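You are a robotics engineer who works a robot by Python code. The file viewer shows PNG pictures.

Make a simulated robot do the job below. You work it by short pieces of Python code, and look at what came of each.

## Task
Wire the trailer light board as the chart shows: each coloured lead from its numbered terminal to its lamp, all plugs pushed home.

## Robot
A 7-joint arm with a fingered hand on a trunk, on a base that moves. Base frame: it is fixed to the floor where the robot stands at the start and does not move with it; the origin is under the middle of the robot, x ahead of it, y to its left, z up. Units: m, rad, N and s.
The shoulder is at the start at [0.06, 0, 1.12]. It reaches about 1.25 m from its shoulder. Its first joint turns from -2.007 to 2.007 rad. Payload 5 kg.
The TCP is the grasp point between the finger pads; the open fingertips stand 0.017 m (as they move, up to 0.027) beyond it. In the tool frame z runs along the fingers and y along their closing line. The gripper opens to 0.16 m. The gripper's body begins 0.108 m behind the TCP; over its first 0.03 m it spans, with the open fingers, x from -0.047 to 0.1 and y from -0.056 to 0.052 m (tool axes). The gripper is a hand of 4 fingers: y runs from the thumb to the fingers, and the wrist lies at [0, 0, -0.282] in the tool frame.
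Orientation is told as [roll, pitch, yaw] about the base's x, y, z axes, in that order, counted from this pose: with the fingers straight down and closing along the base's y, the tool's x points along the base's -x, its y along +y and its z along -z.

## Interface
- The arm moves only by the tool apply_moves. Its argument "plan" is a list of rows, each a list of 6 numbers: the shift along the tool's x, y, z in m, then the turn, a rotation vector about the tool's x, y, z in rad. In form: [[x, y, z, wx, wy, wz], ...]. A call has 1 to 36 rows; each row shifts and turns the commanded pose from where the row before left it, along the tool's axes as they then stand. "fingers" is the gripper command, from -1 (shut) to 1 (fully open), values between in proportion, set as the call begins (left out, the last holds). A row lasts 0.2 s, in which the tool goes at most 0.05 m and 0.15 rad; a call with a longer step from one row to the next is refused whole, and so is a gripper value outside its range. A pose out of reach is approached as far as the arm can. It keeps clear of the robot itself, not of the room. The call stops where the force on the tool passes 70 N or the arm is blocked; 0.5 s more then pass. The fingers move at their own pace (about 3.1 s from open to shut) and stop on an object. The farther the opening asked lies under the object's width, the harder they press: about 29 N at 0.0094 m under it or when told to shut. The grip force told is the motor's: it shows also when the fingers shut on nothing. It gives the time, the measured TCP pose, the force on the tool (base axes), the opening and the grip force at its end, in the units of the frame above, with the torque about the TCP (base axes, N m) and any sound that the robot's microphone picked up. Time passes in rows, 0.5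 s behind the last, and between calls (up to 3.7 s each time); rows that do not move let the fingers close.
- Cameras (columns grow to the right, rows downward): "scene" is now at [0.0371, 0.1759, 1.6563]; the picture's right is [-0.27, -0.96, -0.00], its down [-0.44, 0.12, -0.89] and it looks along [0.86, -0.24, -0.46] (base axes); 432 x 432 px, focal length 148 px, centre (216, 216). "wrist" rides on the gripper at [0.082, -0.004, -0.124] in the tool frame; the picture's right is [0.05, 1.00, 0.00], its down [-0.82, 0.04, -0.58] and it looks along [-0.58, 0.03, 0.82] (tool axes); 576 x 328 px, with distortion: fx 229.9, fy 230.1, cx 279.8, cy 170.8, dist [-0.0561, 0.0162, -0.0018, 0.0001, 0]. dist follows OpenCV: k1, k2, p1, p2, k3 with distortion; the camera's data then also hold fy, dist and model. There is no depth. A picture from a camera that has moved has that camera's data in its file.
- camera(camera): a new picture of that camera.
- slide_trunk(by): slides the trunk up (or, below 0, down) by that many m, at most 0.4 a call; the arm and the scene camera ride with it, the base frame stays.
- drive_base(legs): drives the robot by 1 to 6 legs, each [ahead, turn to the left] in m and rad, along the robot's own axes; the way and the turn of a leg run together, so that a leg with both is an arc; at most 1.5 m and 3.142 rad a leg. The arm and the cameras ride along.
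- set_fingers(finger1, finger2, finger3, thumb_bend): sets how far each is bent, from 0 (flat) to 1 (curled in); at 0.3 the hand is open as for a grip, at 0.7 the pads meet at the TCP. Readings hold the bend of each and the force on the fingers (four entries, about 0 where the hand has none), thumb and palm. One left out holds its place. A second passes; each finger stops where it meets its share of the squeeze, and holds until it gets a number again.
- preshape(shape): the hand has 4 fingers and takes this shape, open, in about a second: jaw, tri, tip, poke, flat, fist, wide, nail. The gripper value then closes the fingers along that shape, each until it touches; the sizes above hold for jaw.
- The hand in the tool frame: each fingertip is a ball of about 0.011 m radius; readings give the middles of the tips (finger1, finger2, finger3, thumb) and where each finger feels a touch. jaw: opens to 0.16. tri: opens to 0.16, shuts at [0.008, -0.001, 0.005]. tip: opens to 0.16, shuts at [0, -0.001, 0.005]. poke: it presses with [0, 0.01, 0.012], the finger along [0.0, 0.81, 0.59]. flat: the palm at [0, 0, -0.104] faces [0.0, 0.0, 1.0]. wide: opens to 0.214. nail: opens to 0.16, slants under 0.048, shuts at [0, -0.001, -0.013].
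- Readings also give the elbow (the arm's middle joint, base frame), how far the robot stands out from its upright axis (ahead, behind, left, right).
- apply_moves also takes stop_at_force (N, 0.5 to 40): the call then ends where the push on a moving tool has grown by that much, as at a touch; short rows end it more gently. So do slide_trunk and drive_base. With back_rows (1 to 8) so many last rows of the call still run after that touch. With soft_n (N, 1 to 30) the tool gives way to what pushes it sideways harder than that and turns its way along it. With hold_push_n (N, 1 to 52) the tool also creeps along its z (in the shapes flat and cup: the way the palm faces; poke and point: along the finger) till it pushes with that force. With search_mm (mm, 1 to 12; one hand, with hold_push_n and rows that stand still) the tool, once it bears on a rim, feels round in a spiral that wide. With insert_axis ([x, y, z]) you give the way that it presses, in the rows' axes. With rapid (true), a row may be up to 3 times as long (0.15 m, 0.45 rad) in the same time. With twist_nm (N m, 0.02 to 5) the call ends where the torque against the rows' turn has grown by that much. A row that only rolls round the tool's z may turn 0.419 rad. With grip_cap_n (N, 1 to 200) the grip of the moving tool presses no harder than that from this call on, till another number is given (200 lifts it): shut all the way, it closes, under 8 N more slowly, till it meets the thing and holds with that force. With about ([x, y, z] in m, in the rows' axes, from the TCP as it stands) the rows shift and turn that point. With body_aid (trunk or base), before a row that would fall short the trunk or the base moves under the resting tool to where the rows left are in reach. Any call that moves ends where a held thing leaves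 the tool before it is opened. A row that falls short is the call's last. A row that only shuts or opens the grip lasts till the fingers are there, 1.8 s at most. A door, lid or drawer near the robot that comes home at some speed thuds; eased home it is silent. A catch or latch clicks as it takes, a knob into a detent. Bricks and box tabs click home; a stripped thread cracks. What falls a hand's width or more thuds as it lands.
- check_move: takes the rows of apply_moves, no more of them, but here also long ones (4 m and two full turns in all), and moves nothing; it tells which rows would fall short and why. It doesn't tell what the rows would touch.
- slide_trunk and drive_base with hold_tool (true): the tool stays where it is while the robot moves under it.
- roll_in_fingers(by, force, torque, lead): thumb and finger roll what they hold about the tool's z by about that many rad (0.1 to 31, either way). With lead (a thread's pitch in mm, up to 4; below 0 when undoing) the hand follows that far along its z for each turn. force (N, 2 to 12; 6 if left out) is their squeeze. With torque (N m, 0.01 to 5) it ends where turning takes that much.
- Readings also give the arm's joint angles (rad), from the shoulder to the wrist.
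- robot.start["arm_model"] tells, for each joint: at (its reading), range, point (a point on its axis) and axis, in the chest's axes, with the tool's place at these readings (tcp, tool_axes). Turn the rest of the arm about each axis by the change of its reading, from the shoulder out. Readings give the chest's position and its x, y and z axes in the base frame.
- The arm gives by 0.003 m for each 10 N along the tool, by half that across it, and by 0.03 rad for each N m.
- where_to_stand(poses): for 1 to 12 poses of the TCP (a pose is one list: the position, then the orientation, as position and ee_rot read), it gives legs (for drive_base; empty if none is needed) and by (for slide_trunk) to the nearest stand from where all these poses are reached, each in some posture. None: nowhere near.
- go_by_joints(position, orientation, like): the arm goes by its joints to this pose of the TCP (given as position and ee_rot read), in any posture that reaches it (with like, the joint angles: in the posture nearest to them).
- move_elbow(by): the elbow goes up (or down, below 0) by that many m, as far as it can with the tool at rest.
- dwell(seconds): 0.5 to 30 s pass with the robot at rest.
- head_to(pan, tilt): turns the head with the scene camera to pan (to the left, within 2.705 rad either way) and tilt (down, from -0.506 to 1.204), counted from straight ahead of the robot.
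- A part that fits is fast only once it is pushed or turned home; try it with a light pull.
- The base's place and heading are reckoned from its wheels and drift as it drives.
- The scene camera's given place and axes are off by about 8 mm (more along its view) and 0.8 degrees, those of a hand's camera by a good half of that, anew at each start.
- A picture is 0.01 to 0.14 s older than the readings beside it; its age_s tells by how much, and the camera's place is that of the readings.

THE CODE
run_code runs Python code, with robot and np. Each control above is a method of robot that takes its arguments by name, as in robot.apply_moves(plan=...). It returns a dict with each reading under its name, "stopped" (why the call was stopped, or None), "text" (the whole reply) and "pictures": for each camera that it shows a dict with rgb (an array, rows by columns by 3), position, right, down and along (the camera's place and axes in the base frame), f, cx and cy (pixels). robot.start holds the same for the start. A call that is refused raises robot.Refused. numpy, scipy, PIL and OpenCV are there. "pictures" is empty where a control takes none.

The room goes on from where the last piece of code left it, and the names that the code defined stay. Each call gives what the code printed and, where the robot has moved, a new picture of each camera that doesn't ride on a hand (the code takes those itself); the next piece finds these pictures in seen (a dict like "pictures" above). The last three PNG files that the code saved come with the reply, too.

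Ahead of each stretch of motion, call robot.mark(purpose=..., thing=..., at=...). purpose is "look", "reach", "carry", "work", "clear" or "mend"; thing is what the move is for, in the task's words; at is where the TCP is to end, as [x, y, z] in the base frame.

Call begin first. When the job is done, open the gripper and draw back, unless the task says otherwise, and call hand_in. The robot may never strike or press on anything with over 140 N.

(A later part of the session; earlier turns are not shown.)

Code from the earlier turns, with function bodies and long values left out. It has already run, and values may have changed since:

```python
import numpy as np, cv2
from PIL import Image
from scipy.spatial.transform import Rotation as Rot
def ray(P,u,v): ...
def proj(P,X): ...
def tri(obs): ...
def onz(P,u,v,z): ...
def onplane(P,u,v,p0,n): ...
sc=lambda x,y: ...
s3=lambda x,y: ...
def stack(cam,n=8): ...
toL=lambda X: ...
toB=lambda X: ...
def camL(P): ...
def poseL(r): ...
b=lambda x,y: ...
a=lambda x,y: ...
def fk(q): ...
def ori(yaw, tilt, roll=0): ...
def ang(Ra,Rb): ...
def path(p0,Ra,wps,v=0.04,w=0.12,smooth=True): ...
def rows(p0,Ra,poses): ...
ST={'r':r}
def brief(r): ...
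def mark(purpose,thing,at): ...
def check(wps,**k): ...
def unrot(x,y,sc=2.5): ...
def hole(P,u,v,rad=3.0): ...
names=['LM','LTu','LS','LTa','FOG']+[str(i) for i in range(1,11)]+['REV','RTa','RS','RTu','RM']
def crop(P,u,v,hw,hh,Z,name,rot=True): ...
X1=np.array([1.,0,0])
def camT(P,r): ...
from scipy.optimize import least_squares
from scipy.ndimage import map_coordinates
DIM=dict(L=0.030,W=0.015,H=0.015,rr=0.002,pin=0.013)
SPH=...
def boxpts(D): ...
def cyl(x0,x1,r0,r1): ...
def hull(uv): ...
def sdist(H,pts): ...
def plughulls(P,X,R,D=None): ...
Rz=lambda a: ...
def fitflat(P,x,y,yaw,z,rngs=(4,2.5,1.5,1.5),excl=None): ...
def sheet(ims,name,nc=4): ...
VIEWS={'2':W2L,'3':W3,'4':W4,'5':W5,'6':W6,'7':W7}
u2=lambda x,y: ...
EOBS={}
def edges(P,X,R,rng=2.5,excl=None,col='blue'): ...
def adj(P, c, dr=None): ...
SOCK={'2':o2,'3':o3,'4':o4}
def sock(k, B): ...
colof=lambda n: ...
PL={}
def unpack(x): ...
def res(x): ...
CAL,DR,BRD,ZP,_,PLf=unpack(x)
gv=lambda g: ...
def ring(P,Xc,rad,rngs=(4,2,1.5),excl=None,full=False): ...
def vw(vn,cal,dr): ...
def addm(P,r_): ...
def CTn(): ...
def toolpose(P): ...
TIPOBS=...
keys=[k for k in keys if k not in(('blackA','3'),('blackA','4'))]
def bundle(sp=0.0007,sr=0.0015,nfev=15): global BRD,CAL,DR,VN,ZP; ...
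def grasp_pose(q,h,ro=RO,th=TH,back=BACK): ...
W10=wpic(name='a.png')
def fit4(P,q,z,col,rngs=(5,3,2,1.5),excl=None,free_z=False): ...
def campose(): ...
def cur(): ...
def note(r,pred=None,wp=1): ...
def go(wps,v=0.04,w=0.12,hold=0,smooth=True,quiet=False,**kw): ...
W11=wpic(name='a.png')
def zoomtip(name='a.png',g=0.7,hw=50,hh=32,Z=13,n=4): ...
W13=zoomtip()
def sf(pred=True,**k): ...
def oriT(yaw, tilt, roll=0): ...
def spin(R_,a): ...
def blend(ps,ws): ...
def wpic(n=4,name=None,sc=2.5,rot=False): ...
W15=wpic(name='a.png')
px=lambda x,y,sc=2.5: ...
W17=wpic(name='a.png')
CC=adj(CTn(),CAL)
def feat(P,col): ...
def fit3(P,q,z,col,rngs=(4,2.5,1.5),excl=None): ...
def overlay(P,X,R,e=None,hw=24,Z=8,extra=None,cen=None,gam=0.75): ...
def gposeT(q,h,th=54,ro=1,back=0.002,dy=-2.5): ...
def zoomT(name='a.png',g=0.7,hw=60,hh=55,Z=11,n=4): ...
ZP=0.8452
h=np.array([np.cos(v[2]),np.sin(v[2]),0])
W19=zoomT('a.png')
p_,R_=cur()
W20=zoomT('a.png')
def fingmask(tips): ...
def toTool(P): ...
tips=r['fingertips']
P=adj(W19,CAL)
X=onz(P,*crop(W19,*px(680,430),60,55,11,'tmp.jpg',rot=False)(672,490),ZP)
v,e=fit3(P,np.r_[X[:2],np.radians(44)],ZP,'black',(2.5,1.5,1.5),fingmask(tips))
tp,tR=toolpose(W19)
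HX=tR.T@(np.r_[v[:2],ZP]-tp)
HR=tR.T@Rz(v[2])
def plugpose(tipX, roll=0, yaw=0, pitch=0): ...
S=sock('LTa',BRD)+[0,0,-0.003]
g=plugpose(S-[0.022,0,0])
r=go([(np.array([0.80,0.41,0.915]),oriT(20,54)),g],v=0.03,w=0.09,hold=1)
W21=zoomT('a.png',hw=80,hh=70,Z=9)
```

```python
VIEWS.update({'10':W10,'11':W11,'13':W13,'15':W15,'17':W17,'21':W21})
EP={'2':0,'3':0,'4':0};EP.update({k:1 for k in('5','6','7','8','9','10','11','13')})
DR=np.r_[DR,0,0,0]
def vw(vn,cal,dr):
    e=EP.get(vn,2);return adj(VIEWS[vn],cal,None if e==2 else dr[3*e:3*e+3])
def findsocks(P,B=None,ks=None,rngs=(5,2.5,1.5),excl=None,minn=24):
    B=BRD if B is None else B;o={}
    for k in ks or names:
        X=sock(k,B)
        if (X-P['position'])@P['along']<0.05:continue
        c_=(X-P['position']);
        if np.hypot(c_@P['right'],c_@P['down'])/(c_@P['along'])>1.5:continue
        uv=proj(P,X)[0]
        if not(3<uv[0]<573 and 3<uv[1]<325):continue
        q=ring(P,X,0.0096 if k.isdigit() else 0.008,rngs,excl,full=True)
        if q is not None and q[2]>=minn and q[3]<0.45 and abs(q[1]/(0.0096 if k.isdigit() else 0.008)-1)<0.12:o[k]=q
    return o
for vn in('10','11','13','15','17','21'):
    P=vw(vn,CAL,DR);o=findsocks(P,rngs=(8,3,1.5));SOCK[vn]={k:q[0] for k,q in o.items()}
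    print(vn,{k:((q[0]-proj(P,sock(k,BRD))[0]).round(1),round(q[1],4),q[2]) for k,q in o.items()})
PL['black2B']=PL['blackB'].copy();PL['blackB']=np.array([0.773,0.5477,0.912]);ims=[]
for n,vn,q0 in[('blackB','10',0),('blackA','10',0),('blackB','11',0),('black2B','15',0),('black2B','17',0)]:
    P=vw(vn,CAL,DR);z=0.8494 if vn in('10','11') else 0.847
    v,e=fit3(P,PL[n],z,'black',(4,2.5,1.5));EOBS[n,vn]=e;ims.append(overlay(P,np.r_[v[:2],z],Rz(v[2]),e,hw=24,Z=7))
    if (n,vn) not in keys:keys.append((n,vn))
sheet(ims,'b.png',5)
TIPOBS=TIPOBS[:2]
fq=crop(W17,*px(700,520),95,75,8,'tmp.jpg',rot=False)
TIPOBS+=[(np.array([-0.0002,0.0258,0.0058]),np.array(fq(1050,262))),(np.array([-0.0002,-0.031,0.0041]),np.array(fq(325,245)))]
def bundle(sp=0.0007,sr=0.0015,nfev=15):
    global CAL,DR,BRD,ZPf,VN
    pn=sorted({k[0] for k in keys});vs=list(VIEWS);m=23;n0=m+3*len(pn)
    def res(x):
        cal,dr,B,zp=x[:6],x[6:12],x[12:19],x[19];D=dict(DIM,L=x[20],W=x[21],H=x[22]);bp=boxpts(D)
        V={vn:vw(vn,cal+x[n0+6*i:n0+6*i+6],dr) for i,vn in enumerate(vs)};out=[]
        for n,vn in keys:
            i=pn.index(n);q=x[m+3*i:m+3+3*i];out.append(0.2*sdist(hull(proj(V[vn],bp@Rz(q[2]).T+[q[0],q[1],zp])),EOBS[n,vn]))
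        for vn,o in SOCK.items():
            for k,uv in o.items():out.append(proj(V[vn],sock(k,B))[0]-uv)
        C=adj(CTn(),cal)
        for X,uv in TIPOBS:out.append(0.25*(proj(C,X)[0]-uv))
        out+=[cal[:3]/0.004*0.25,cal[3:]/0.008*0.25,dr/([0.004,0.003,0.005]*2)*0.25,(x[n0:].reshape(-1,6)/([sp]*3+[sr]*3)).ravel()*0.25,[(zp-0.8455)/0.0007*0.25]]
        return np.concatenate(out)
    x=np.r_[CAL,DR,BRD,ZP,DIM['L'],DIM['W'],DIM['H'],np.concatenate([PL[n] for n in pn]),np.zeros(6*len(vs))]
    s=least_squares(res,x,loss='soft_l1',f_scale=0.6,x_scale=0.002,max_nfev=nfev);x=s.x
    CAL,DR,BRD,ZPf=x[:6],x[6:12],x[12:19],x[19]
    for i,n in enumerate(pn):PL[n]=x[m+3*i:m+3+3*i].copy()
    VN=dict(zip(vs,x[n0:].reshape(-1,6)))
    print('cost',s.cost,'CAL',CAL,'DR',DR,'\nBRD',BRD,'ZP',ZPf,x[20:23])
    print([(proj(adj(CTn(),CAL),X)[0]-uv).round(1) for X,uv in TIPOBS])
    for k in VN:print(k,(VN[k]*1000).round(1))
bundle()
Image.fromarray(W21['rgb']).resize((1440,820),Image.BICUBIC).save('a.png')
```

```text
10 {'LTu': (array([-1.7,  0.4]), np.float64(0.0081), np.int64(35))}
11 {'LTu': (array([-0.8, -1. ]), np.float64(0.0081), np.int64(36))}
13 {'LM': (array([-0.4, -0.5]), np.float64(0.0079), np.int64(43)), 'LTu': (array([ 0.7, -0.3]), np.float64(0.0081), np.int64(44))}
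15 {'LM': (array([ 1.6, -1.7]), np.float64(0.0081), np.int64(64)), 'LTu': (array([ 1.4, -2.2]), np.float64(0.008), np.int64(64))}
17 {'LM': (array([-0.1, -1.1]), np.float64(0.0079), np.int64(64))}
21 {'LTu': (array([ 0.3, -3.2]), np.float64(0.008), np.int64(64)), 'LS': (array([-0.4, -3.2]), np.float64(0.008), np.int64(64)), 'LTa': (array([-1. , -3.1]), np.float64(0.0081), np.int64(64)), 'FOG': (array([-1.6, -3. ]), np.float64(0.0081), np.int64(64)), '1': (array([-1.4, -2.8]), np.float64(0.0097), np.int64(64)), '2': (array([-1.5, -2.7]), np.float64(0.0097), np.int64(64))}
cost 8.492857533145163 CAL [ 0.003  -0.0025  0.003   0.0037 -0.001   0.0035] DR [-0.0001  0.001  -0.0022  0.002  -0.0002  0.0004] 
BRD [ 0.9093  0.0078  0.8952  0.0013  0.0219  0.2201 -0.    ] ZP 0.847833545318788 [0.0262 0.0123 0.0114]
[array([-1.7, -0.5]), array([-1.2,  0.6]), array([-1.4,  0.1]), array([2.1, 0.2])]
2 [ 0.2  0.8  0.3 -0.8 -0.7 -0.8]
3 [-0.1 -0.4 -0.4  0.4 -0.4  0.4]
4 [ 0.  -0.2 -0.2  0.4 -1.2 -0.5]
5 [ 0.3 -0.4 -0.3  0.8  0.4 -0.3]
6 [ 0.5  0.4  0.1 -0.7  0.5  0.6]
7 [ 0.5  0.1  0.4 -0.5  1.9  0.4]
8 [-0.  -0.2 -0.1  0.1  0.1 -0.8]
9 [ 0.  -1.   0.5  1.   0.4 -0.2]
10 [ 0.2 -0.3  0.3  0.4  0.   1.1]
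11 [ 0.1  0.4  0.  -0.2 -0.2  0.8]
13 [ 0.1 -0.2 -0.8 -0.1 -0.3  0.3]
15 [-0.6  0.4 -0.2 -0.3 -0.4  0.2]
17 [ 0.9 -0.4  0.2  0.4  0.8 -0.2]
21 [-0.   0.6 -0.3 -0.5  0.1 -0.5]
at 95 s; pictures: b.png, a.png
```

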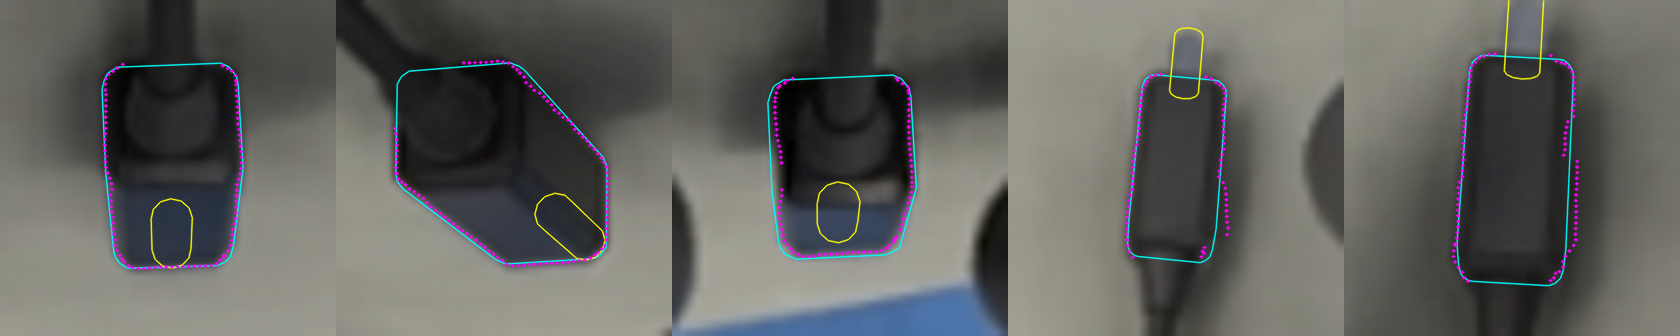

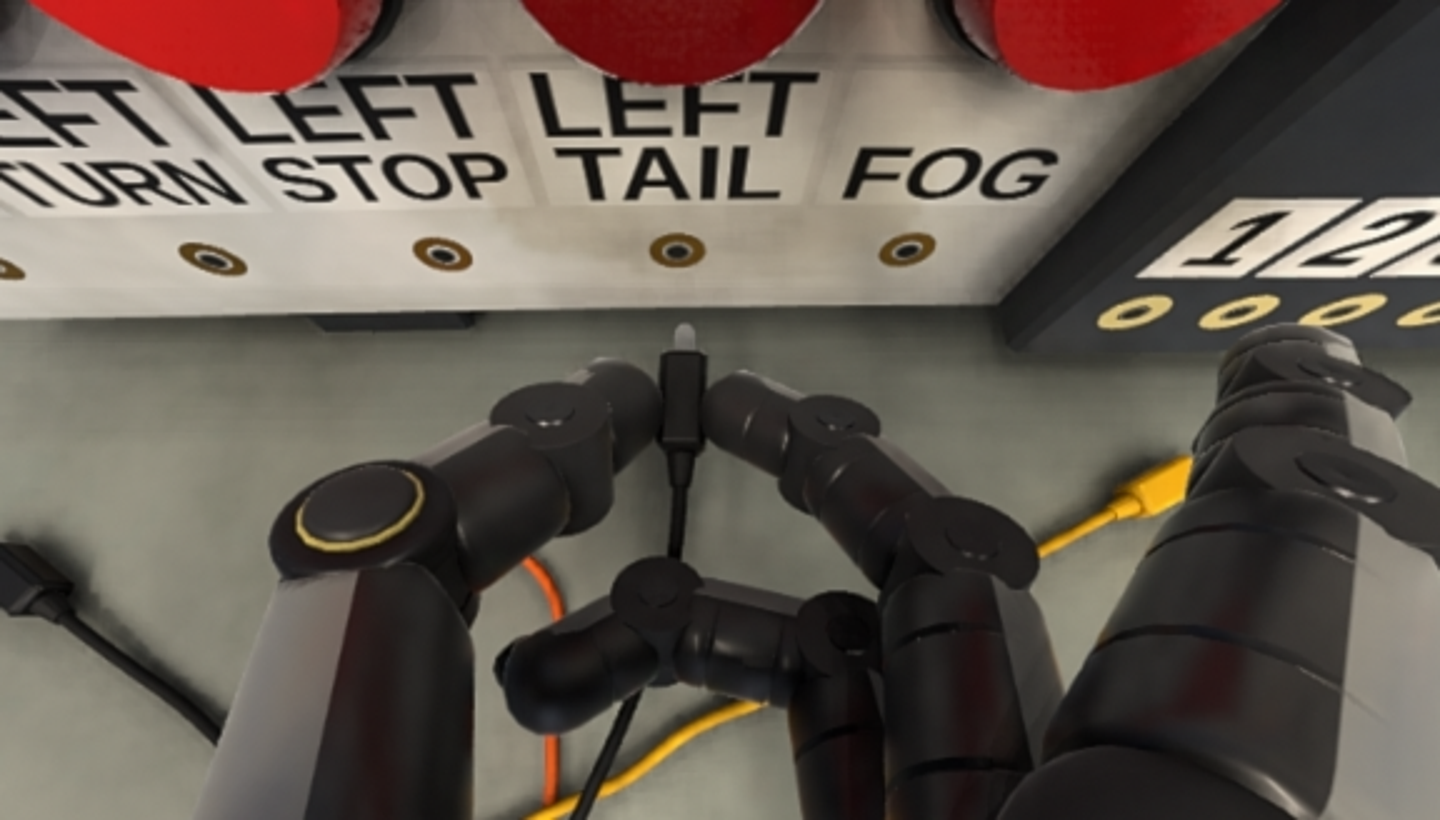

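```python
ZP=0.8472;DIM.update(L=0.026,W=0.0124,H=0.0118,pin=0.0107);PR=0.0024
def pinpts(D=None):
    D=D or DIM
    return np.r_[cyl(D['L']/2,D['L']/2+0.001,PR,PR),SPH*PR+[D['L']/2+D['pin']-PR,0,0]]
def plughulls(P,X,R,D=None):
    D=D or DIM
    f=lambda q:hull(proj(P,q@R.T+X))
    return f(boxpts(D)),f(cyl(-D['L']/2,-D['L']/2-0.025,0.0045,0.003)),f(pinpts(D))
def pinedges(P,X,R,rng=2.0):
    Hb,_,H=plughulls(P,X,R)
    A=H;B=np.roll(H,-1,0);l=np.linalg.norm(B-A,axis=1);s=np.r_[0,np.cumsum(l)]
    ts=np.arange(0,s[-1],0.6);i=np.searchsorted(s,ts,side='right')-1
    E=(B-A)[i]/l[i][:,None];pts=A[i]+E*(ts-s[i])[:,None];N=np.c_[E[:,1],-E[:,0]]
    ok=sdist(Hb,pts)>2.0;pts,N=pts[ok],N[ok]
    im=P['rgb'].astype(float);o=np.arange(-rng-1.5,rng+1.51,.25);S=pts[:,None]+N[:,None]*o[None,:,None]
    V=np.stack([map_coordinates(im[...,c],[S[...,1],S[...,0]],order=1,mode='nearest') for c in range(3)],-1)
    G=V[:,4:]-V[:,:-4];og=o[2:-2];lum=G.mean(-1,keepdims=True);g0=np.linalg.norm(2.0*(G-lum)+lum*0.6,axis=-1)
    j=np.where(np.abs(og)<=rng,g0*np.exp(-0.5*(og/rng)**2),-1).argmax(1);res=[]
    for k in range(len(pts)):
        if g0[k,j[k]]<4 or abs(og[j[k]])>=rng-.1:continue
        w_=np.clip(g0[k]-0.5*g0[k,j[k]],0,None)*(np.abs(og-og[j[k]])<=1.01);res.append(pts[k]+N[k]*(w_@og/w_.sum()))
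    return np.array(res).reshape(-1,2)
def fitfull(P,f,v0,sig,col,excl=None,rngs=(3,2,1.5)):
    # f(v)->(X,R)
    v=np.array(v0,float);sig=np.array(sig,float)
    for rg in rngs:
        X,R_=f(v);e=edges(P,X,R_,rg,excl,col);e2=pinedges(P,X,R_,min(rg,2.5))
        def rs(q):
            Hs=plughulls(P,*f(q));a=np.r_[sdist(Hs[0],e) if len(e) else [],0.7*sdist(Hs[2],e2) if len(e2) else []]
            a=np.sign(a)*np.sqrt(2*0.16*(np.sqrt(1+(a/0.4)**2)-1))
            return np.r_[a,(q-v0)/sig*0.8]
        v=least_squares(rs,v,x_scale=sig).x
    return v,np.r_[e,e2]
def flat(z): return lambda v:(np.array([v[0],v[1],z]),Rz(v[2]))
def inhand(HX0,HR0):
    piv=np.array([0,-0.002,0.0055])
    def f(v):
        Rd=HR0@Rot.from_euler('zyx',[v[2],-v[3],v[4]]).as_matrix()@HR0.T
        return piv+Rd@(HX0+HR0@np.array([v[0],v[1],0])-piv),Rd@HR0
    return f
P=adj(W19,CAL);FM=fingmask(tips)
X=onz(P,*crop(W19,*px(680,430),60,55,11,'tmp.jpg',rot=False)(672,490),ZP)
v,e=fitfull(P,flat(ZP),np.r_[X[:2],np.radians(45)],[.005,.005,.1],'black',FM);print(v,np.degrees(v[2]))
tp,tR=toolpose(W19);HX0=tR.T@(np.r_[v[:2],ZP]-tp);HR0=tR.T@Rz(v[2]);print(HX0,HR0[:,0],'top face below pinch by',HR0[:,2]@(np.array([0,-0.002,0.0055])-HX0)-DIM['H']/2)
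ims=[overlay(P,np.r_[v[:2],ZP],Rz(v[2]),e,hw=40,Z=6)]
for W in(W20,W21):
    f=inhand(HX0,HR0);u,e=fitfull(toTool(W),f,np.zeros(5),[.0005,.002,.1,.06,.02],'black',FM);print(u[:2]*1000,np.degrees(u[2:]))
    ims.append(overlay(toTool(W),*f(u),e,hw=40,Z=6))
sheet(ims,'b.png');HX,HR=f(u)
P=adj(W21,CAL);tp,tR=toolpose(W21);tipW=tp+tR@(HX+HR[:,0]*(DIM['L']/2+DIM['pin']));S=sock('LTa',BRD)
print('tip',tipW,'axis',tR@HR[:,0],'socket',S,'seen',onz(P,*SOCK['21']['LTa'],S[2]))
print('box corner',onplane(P,*px(1015,350),[0.8874,0,0],X1),'idle',tp+tR@np.array(tips[0]))
print('f1 joints',[onplane(CC,*px(*q),[0.041,0,0],X1) for q in[(1333,372),(1345,475)]])
```

```text
[0.7719 0.5436 0.7962] 45.61622836561992
[-0.0018 -0.0017  0.0125] [ 0.5834 -0.0555  0.8103] top face below pinch by -0.0002904675404820983
[0.0328 0.3566] [-1.5466  0.2281 -0.0456]
[-0.1879  0.3108] [-2.4971  1.122  -0.2675]
tip [0.8855 0.296  0.8946] axis [ 0.9993 -0.0405  0.0121] socket [0.9089 0.2979 0.8952] seen [0.9097 0.2978 0.8952]
box corner [0.8874 0.1856 0.8719] idle [0.85   0.1695 0.9345]
f1 joints [array([ 0.041 ,  0.1116, -0.0368]), array([ 0.041 ,  0.0845, -0.0663])]
at 95 s; pictures: b.png
```

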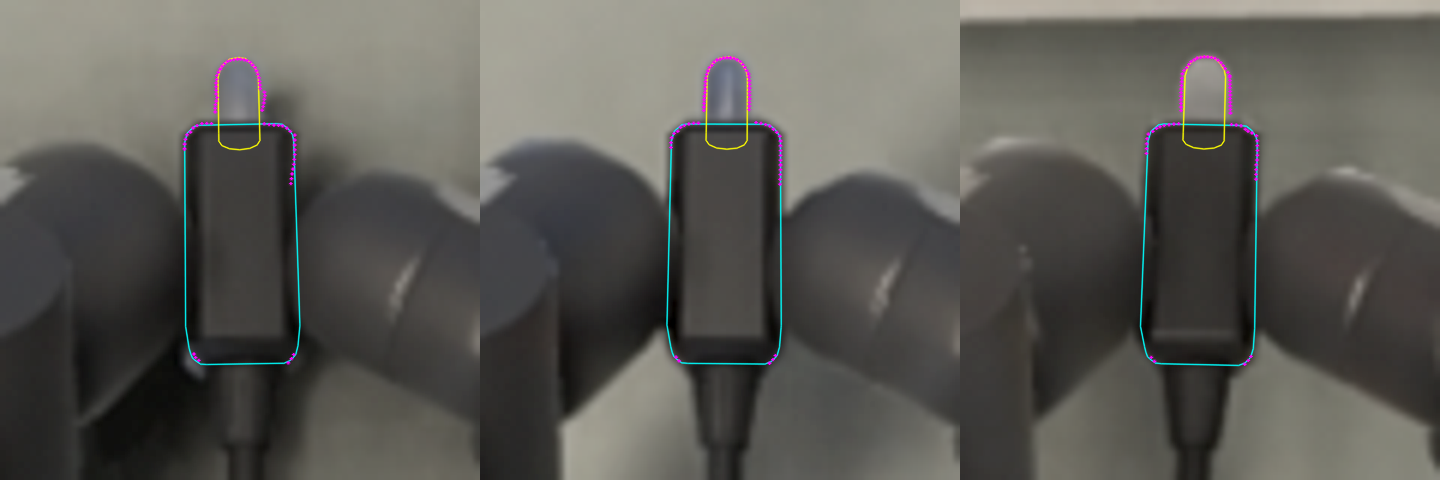

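```python
PR=0.0025
mark('work','black lead into LEFT TAIL',[0.884,0.298,0.904])
S=np.array([0.9095,0.2978,0.8952])
ST['est']=(tp,tR)
r=robot.set_fingers(finger1=1.0)
g=plugpose(S-[0.022,0,0]);print(g[0]-tp)
r=go([g],v=0.001,w=0.005,hold=26,smooth=False);print(r['fingertips'],r['bend'])
W22=zoomT('a.png',hw=80,hh=85,Z=8)
```

```text
[0.0022 0.0004 0.001 ]
t 103.0 p [0.8509 0.2962 0.9037] F [-0.4 -0.2 -0.1] gap 0.1004 grip 5.1 ff [0.0, 4.7, 0.0, 0.0, 4.7, 0.0] q [-0.545, 0.74, -0.061, 1.918, 0.801, -0.515, 1.215] stop None ['mean force: [-0.04, -0.04, -0.05]', 'touch: [-, [-0.0007, 0.0046, 0.006], -, [-0.001, -0.0079, 0.0066]]', "joints allow a turn about the tool's z of: [3.142, -6.283]"]
  est [0.8513 0.2962 0.9044] err [-0.0041  0.0004 -0.0004] 0.0061
[[0.0301, 0.094, 0.0059], [-0.0001, 0.0134, 0.0063], [-0.0299, -0.026, -0.0536], [0.0001, -0.0189, 0.0048]] [0.28, 0.69, 1.0, 0.68]
at 103 s; pictures: scene, a.png
```

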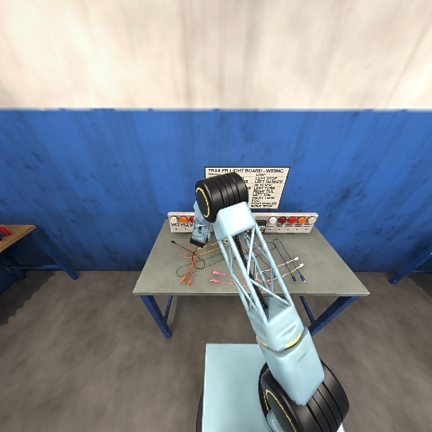

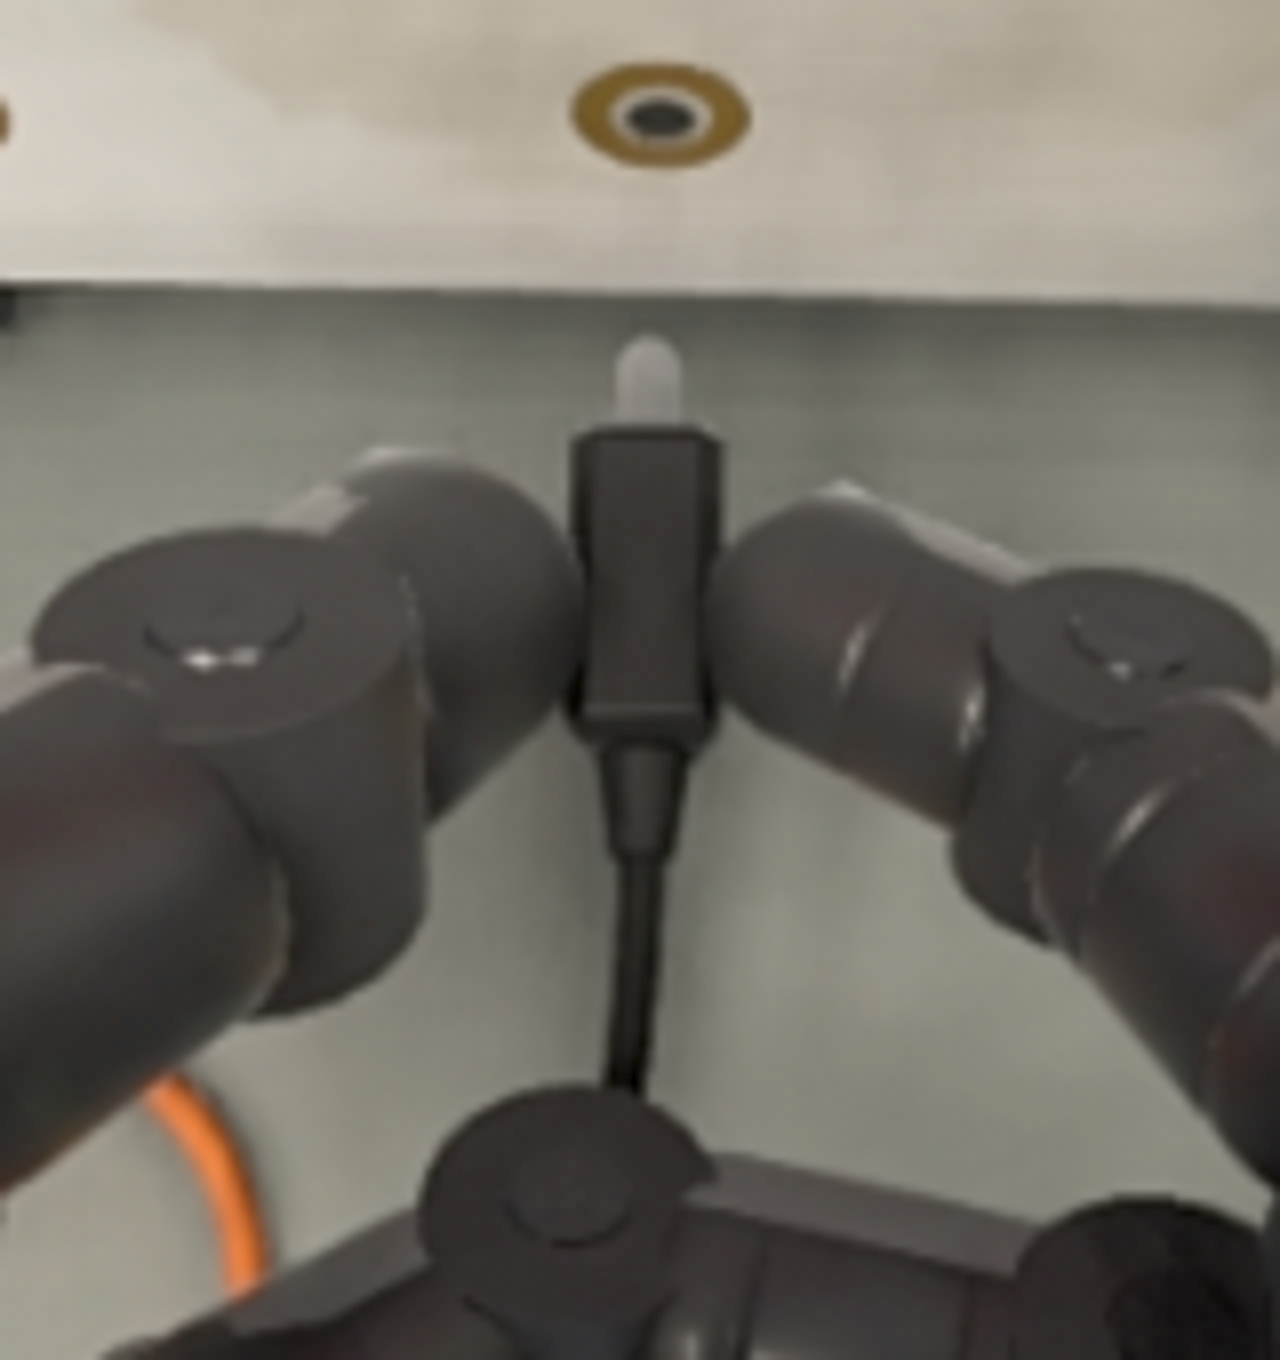

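```python
print(r['text'])
Image.fromarray(W22['rgb']).resize((1440,820),Image.BICUBIC).save('a.png')
tp2,tR2=toolpose(W22);print(tp2,tp,poseL(r)[0],tp2+tR2@np.array(r['fingertips'][0]))
P=adj(W22,CAL);o=findsocks(P);print({k:onz(P,*q[0],0.8952) for k,q in o.items()})
```

```text
t: 103.0
position: [0.9563, -0.0934, 0.9037]
ee_rot: [-0.043, 0.931, -2.117]
force: [0.0, -0.5, -0.1]
mean force: [-0.04, -0.04, -0.05]
moment: [-0.02, 0.0, 0.01]
finger_gap: 0.1004
grasp_force: 5.1
shape: fingers
bend: [0.28, 0.69, 1.0, 0.68]
finger forces: [0.0, 4.7, 0.0, 0.0, 4.7, 0.0]
fingertips: [[0.0301, 0.094, 0.0059], [-0.0001, 0.0134, 0.0063], [-0.0299, -0.026, -0.0536], [0.0001, -0.0189, 0.0048]]
touch: [-, [-0.0007, 0.0046, 0.006], -, [-0.001, -0.0079, 0.0066]]
joint angles: [-0.545, 0.74, -0.061, 1.918, 0.801, -0.515, 1.215]
elbow: [0.8359, -0.5454, 1.462]
joints allow a turn about the tool's z of: [3.142, -6.283]
trunk travel left (down, up): [-0.475, 0.515]
robot x, y, heading: [0.821, -0.9641, 1.068]
stands out: [0.87, 0.31, 0.372, 0.35]
chest position: [0.8187, -0.9653, 1.1209]
chest axes: [[0.48, 0.8773, -0.0001], [-0.8773, 0.48, -0.0001], [-0.0001, 0.0001, 1.0]]
head pan, tilt: [0.0, 0.621]
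[0.8516 0.2961 0.9051] [0.8528 0.2955 0.9031] [0.8509 0.2962 0.9037] [0.8732 0.2013 0.9233]
{'LTu': array([0.9087, 0.4395, 0.8952]), 'LS': array([0.9085, 0.3687, 0.8952]), 'LTa': array([0.9086, 0.2981, 0.8952]), 'FOG': array([0.9085, 0.2276, 0.8952]), '2': array([0.8865, 0.1257, 0.8952]), '3': array([0.8865, 0.0914, 0.8952])}
at 103 s; pictures: a.png
```

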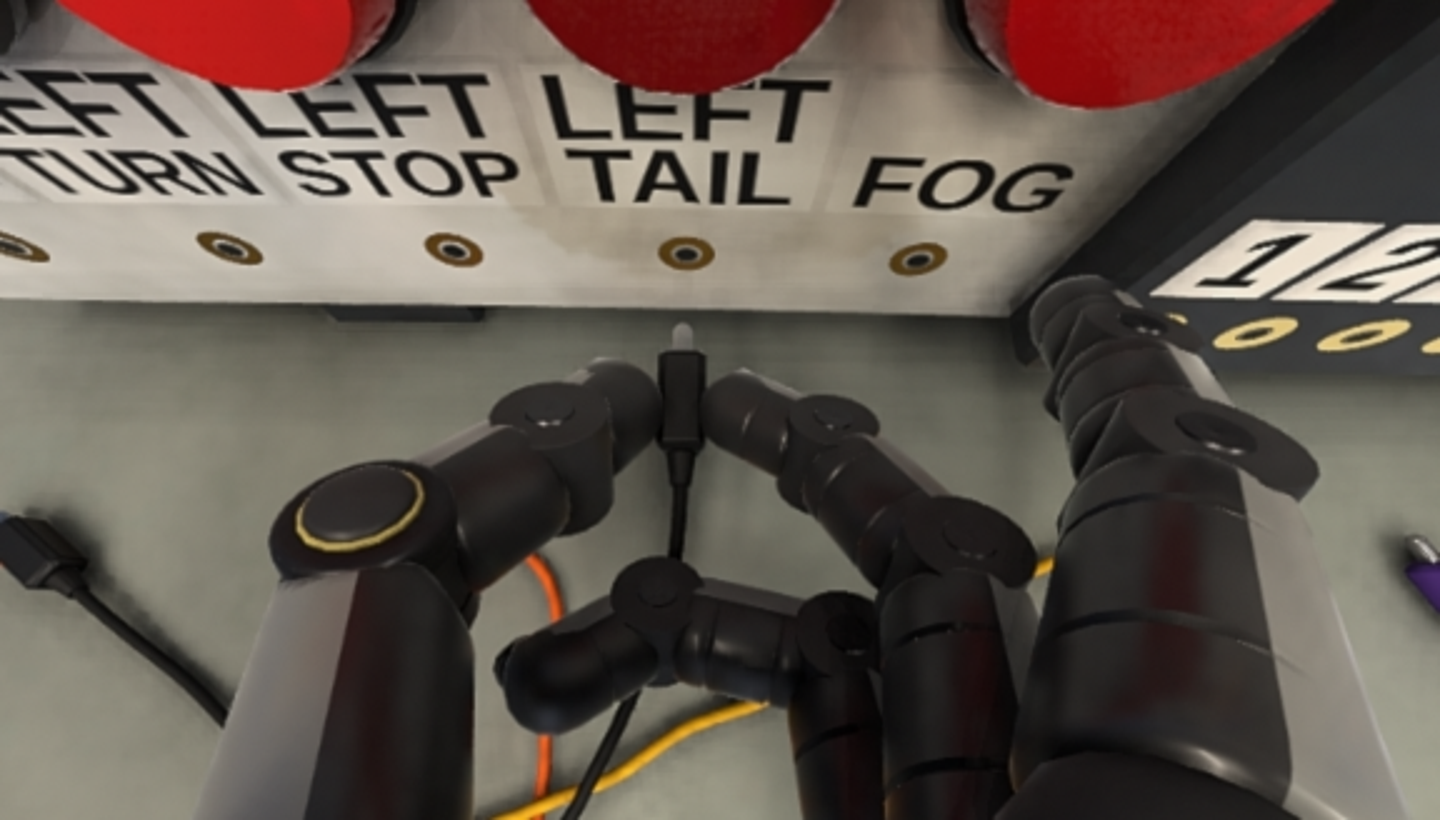

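```python
r=sf(finger1=1.0)
r=robot.dwell(seconds=2);note(r,cur(),1);brief(r);print(r['fingertips'],r['bend'])
```

```text
t 104.3 p [0.8509 0.2962 0.9037] F [-0.6  0.4 -0.7] gap 0.0791 grip 4.8 ff [0.0, 4.6, 0.0, 0.1, 4.7, 0.0] q [-0.545, 0.74, -0.061, 1.918, 0.801, -0.515, 1.215] stop None ['mean force: [-0.4, 0.29, -0.19]', 'touch: [-, [-0.0002, 0.0054, 0.0061], -, [-0.0012, -0.008, 0.0059]]']
   [[0.0303, 0.0703, 0.0128], [-0.0001, 0.0134, 0.0063], [-0.0299, -0.026, -0.0536], [0.0001, -0.0189, 0.0048]] [0.39, 0.69, 1.0, 0.68]
t 106.3 p [0.8509 0.2962 0.9037] F [ 0.3 -0.1 -0.5] gap 0.0732 grip 4.3 ff [0.0, 4.7, 0.0, 0.0, 4.6, 0.1] q [-0.545, 0.74, -0.061, 1.918, 0.801, -0.515, 1.215] stop None ['mean force: [0.13, 0.0, -0.06]', 'touch: [-, [0.0005, 0.0055, 0.007], -, [-0.0009, -0.0081, 0.0056]]']
[[0.031, 0.0634, 0.0136], [-0.0001, 0.0134, 0.0063], [-0.0299, -0.026, -0.0536], [0.0001, -0.0189, 0.0048]] [0.42, 0.69, 1.0, 0.68]
at 106 s; pictures: scene
```

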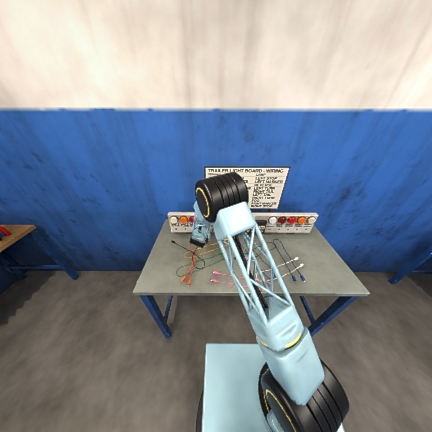

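```python
for i in range(9):
    r=robot.set_fingers(finger1=1.0);print(r['t'],r['bend'],r['finger forces'],r['fingertips'][0])
    if r['bend'][0]>=0.9 or r['finger forces'][0]>0.6 or r['finger forces'][1]<2:break
note(r,cur(),1)
W23=wpic(name='a.png')
```

```text
107.5 [0.52, 0.69, 1.0, 0.68] [0.0, 4.4, 0.1, 0.0, 4.5, 0.1] [0.0299, 0.0421, 0.0146]
108.7 [0.65, 0.69, 1.0, 0.68] [0.0, 4.6, 0.0, 0.0, 4.7, 0.0] [0.0301, 0.0167, 0.0112]
109.8 [0.76, 0.69, 1.0, 0.68] [0.1, 4.7, 0.0, 0.1, 4.7, 0.0] [0.0299, -0.0043, 0.0008]
110.7 [0.81, 0.69, 1.0, 0.68] [0.0, 4.6, 0.1, 0.0, 4.8, 0.0] [0.0298, -0.0147, -0.0063]
112.0 [0.84, 0.69, 1.0, 0.38] [0.0, 4.5, 0.0, 0.0, 4.5, 0.0] [0.0306, -0.02, -0.0137]
112.9 [0.86, 0.69, 1.0, 0.36] [0.1, 4.5, 0.0, 0.0, 4.5, 0.0] [0.0297, -0.0234, -0.0195]
113.8 [0.89, 0.69, 1.0, 0.36] [0.0, 4.9, 0.0, 0.0, 5.0, 0.0] [0.0303, -0.0249, -0.0268]
114.7 [0.92, 0.69, 1.0, 0.36] [0.0, 4.8, 0.0, 0.0, 4.8, 0.1] [0.0306, -0.0264, -0.0335]
at 115 s; pictures: scene, a.png
```

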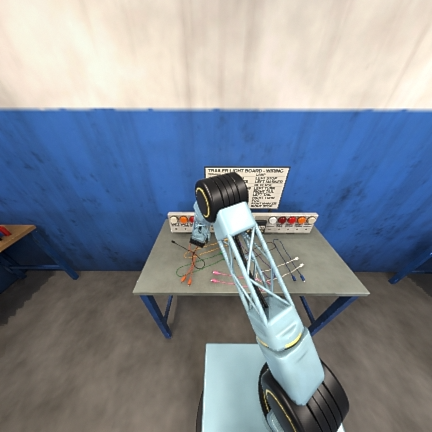

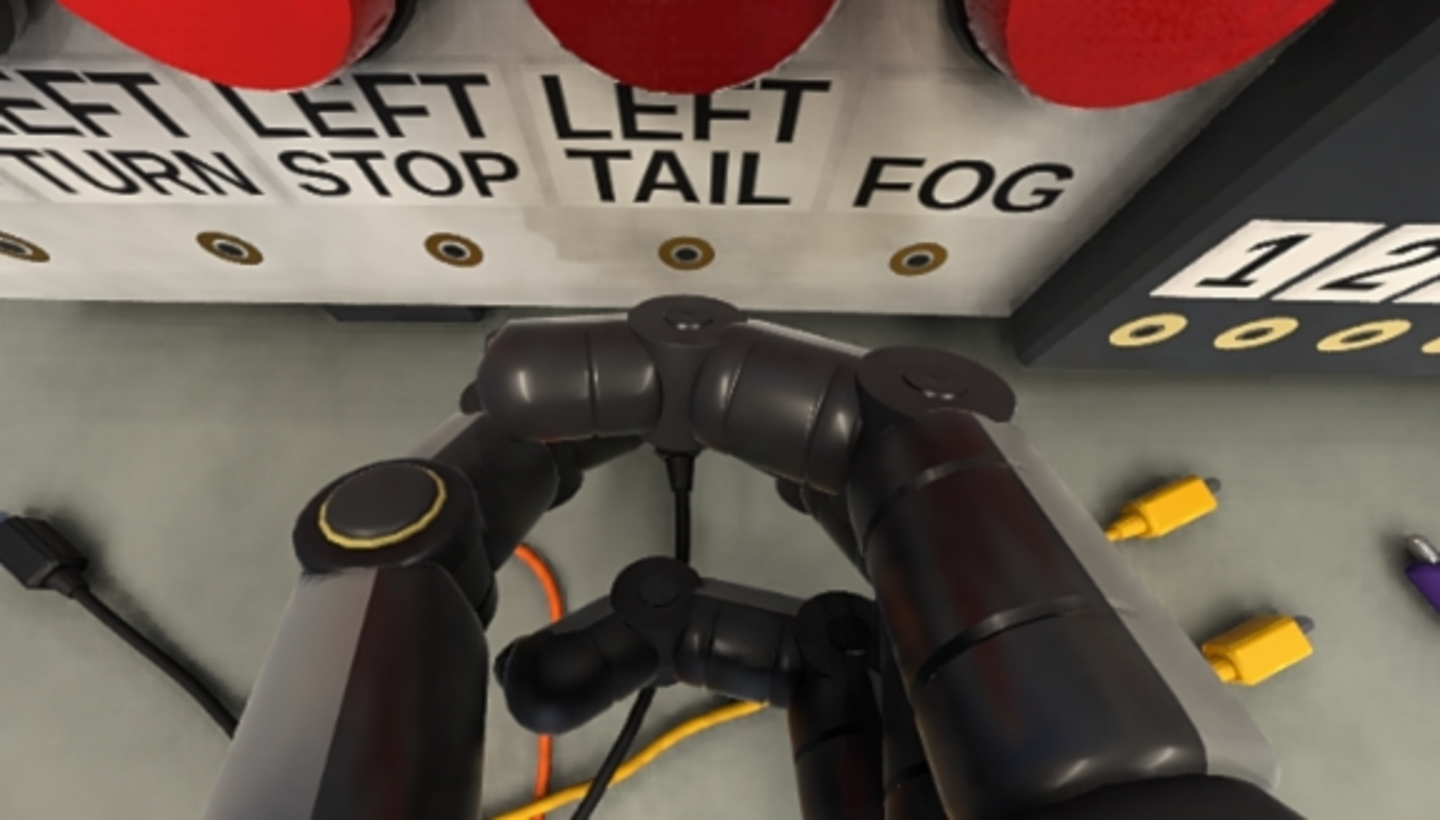

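```python
print(r['fingertips'],r.get('touch'),r['finger forces'])
def gam(a,g=0.55):return (255*(a/255.)**g).astype(np.uint8)
ims=[gam(np.array(Image.fromarray(W['rgb']).crop((150,105,350,245)).resize((1000,700),Image.BICUBIC))) for W in(W22,W23)]
sheet(ims,'a.png',1)
```

```text
[[0.0306, -0.0264, -0.0335], [0.0008, 0.0131, 0.0053], [-0.0299, -0.026, -0.0536], [-0.0008, -0.0186, 0.005]] [None, [-0.0008, 0.0059, 0.0053], None, [-0.0001, -0.0095, 0.0072]] [0.0, 4.8, 0.0, 0.0, 4.8, 0.1]
at 115 s; pictures: a.png
```

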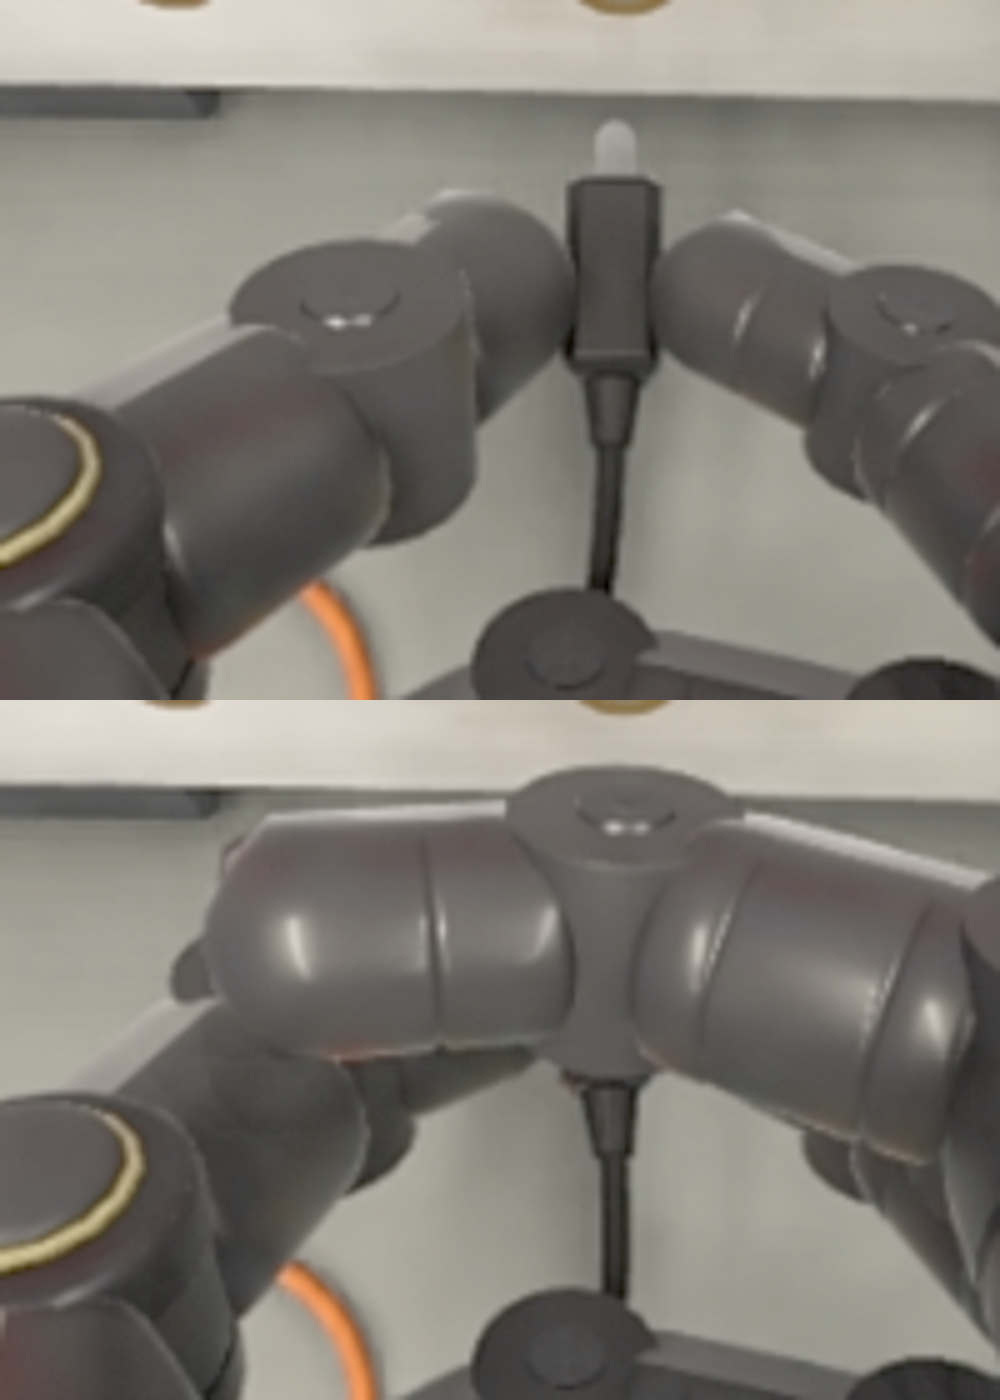

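```python
f=inhand(HX0,HR0);u,e=fitfull(toTool(W22),f,np.zeros(5),[.0005,.002,.1,.06,.02],'black',FM);print(u[:2]*1000,np.degrees(u[2:]))
u2_=u+[-0.0007,-0.0003,np.radians(3.5),0,0];HX,HR=f(u2_)
sheet([overlay(toTool(W22),*f(u),e,hw=50,Z=7,extra=[plughulls(toTool(W22),*f(u))[1]]),overlay(toTool(W23),HX,HR,None,hw=50,Z=7,extra=[plughulls(toTool(W23),HX,HR)[1]])],'b.png')
def tipnow(pose=None):
    p_,R_=pose or cur();return p_+R_@(HX+HR[:,0]*(DIM['L']/2+DIM['pin']))
ST['est']=toolpose(W23);P=adj(W23,CAL);o=findsocks(P);S=onz(P,*o['LTa'][0],0.8952);print(S,tipnow())
r=go([plugpose(S-[0.006,0,0])],v=0.005,w=0.02,hold=1)
W24=wpic();P=adj(W24,CAL);o=findsocks(P);print({k:onz(P,*q[0],0.8952) for k,q in o.items()},tipnow(toolpose(W24)),tipnow())
```

```text
[-0.0762  0.3586] [-1.3408  1.1418  0.0291]
[0.9086 0.2983 0.8952] [0.8835 0.3001 0.8964]
t 116.7 p [0.8712 0.2958 0.902 ] F [0.2 0.2 0.2] gap 0.0349 grip 4.6 ff [0.0, 4.7, 0.0, 0.0, 4.8, 0.0] q [-0.604, 0.775, -0.126, 1.843, 0.99, -0.487, 1.114] stop None ['touch: [-, [-0.0014, 0.0052, 0.0048], -, [0.0, -0.0085, 0.0071]]', "joints allow a turn about the tool's z of: [3.142, -6.283]"]
  est [0.8708 0.2968 0.9039] err [ 0.0008 -0.0011 -0.0021] 0.0047
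{'LTu': array([0.9097, 0.4409, 0.8952]), 'LS': array([0.9095, 0.3696, 0.8952]), 'FOG': array([0.9094, 0.2278, 0.8952]), '1': array([0.8871, 0.1598, 0.8952]), '2': array([0.887 , 0.1255, 0.8952]), '3': array([0.887 , 0.0911, 0.8952])} [0.9037 0.2987 0.8964] [0.9029 0.2981 0.8951]
at 117 s; pictures: scene, b.png
```

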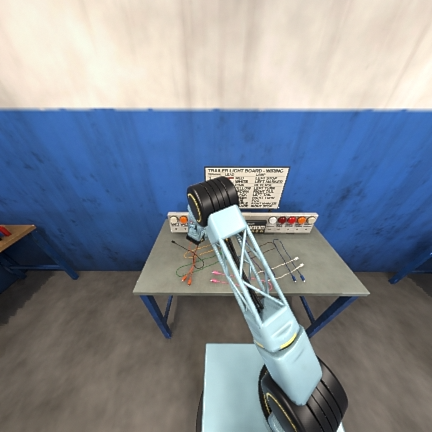

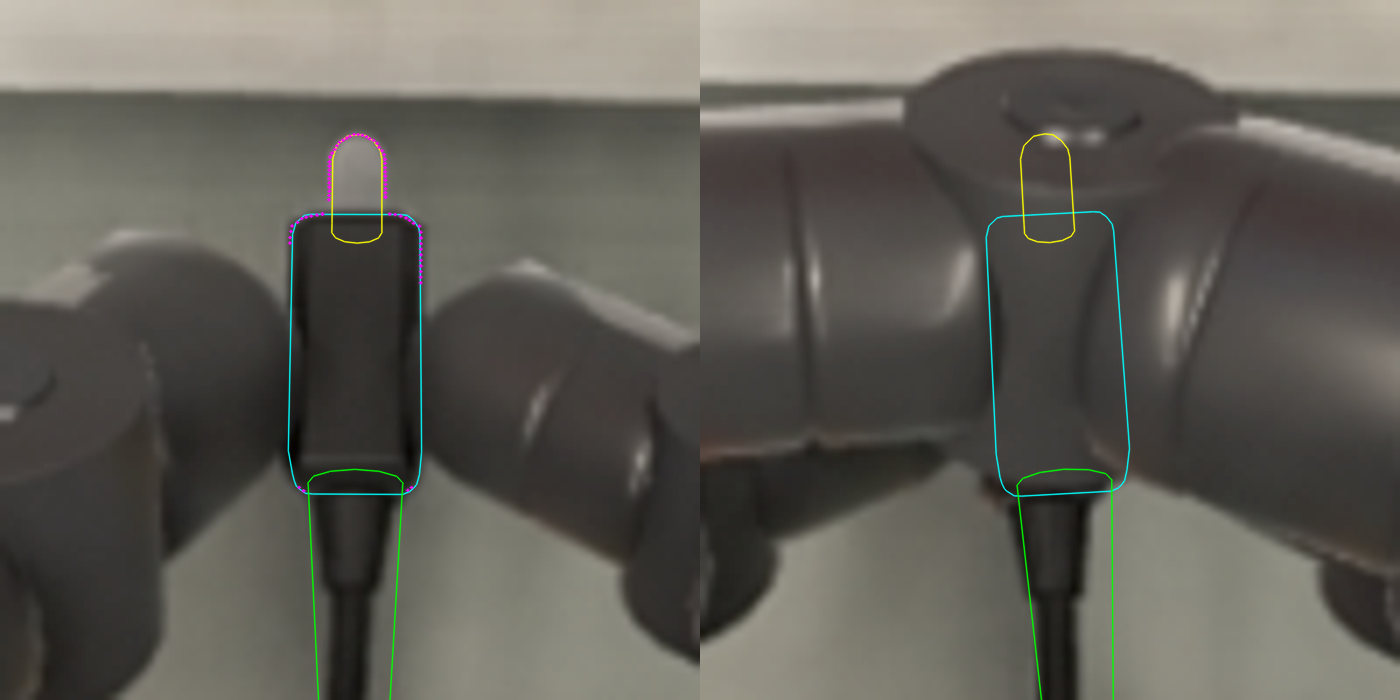

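```python
u2_[1]+=0.0009;HX,HR=f(u2_)
S=np.array([0.9095,0.2986,0.8952]);ST['est']=blend([cur(),toolpose(W24)],[1,1])
r=go([plugpose(S-[0.003,0,0]),plugpose(S+[0.012,0,0])],v=0.0015,w=0.02,smooth=False,stop_at_force=3)
print(tipnow()-S,r['fingertips'],r.get('touch'))
W25=zoomT('a.png',hw=80,hh=85,Z=8)
```

```text
t 119.0 p [0.8809 0.2958 0.9033] F [-0.2 -0.5 -0.5] gap 0.0349 grip 4.6 ff [0.1, 4.8, 0.0, 0.0, 4.5, 0.0] q [-0.599, 0.784, -0.129, 1.822, 0.998, -0.475, 1.101] stop stopped in row 9: the force on the tool changed by as much as was asked; the commanded pose now lies on the row's line, as far along as the tool got ['touch: [-, [-0.0004, 0.0034, 0.0053], -, [-0.0001, -0.0094, 0.0056]]', "joints allow a turn about the tool's z of: [3.142, -6.283]", "stopped in row 9: the force on the tool changed by as much as was asked; the commanded pose now lies on the row's line, as far along as the tool got"]
  est [0.8806 0.2963 0.9031] err [-0.0085 -0.0005 -0.0008] 0.0051
[ 0.0032 -0.     -0.0009] [[0.0306, -0.0264, -0.0335], [0.0008, 0.0131, 0.0053], [-0.0299, -0.026, -0.0536], [-0.0008, -0.0186, 0.005]] [None, [-0.0004, 0.0034, 0.0053], None, [-0.0001, -0.0094, 0.0056]]
at 119 s; pictures: scene, a.png
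```

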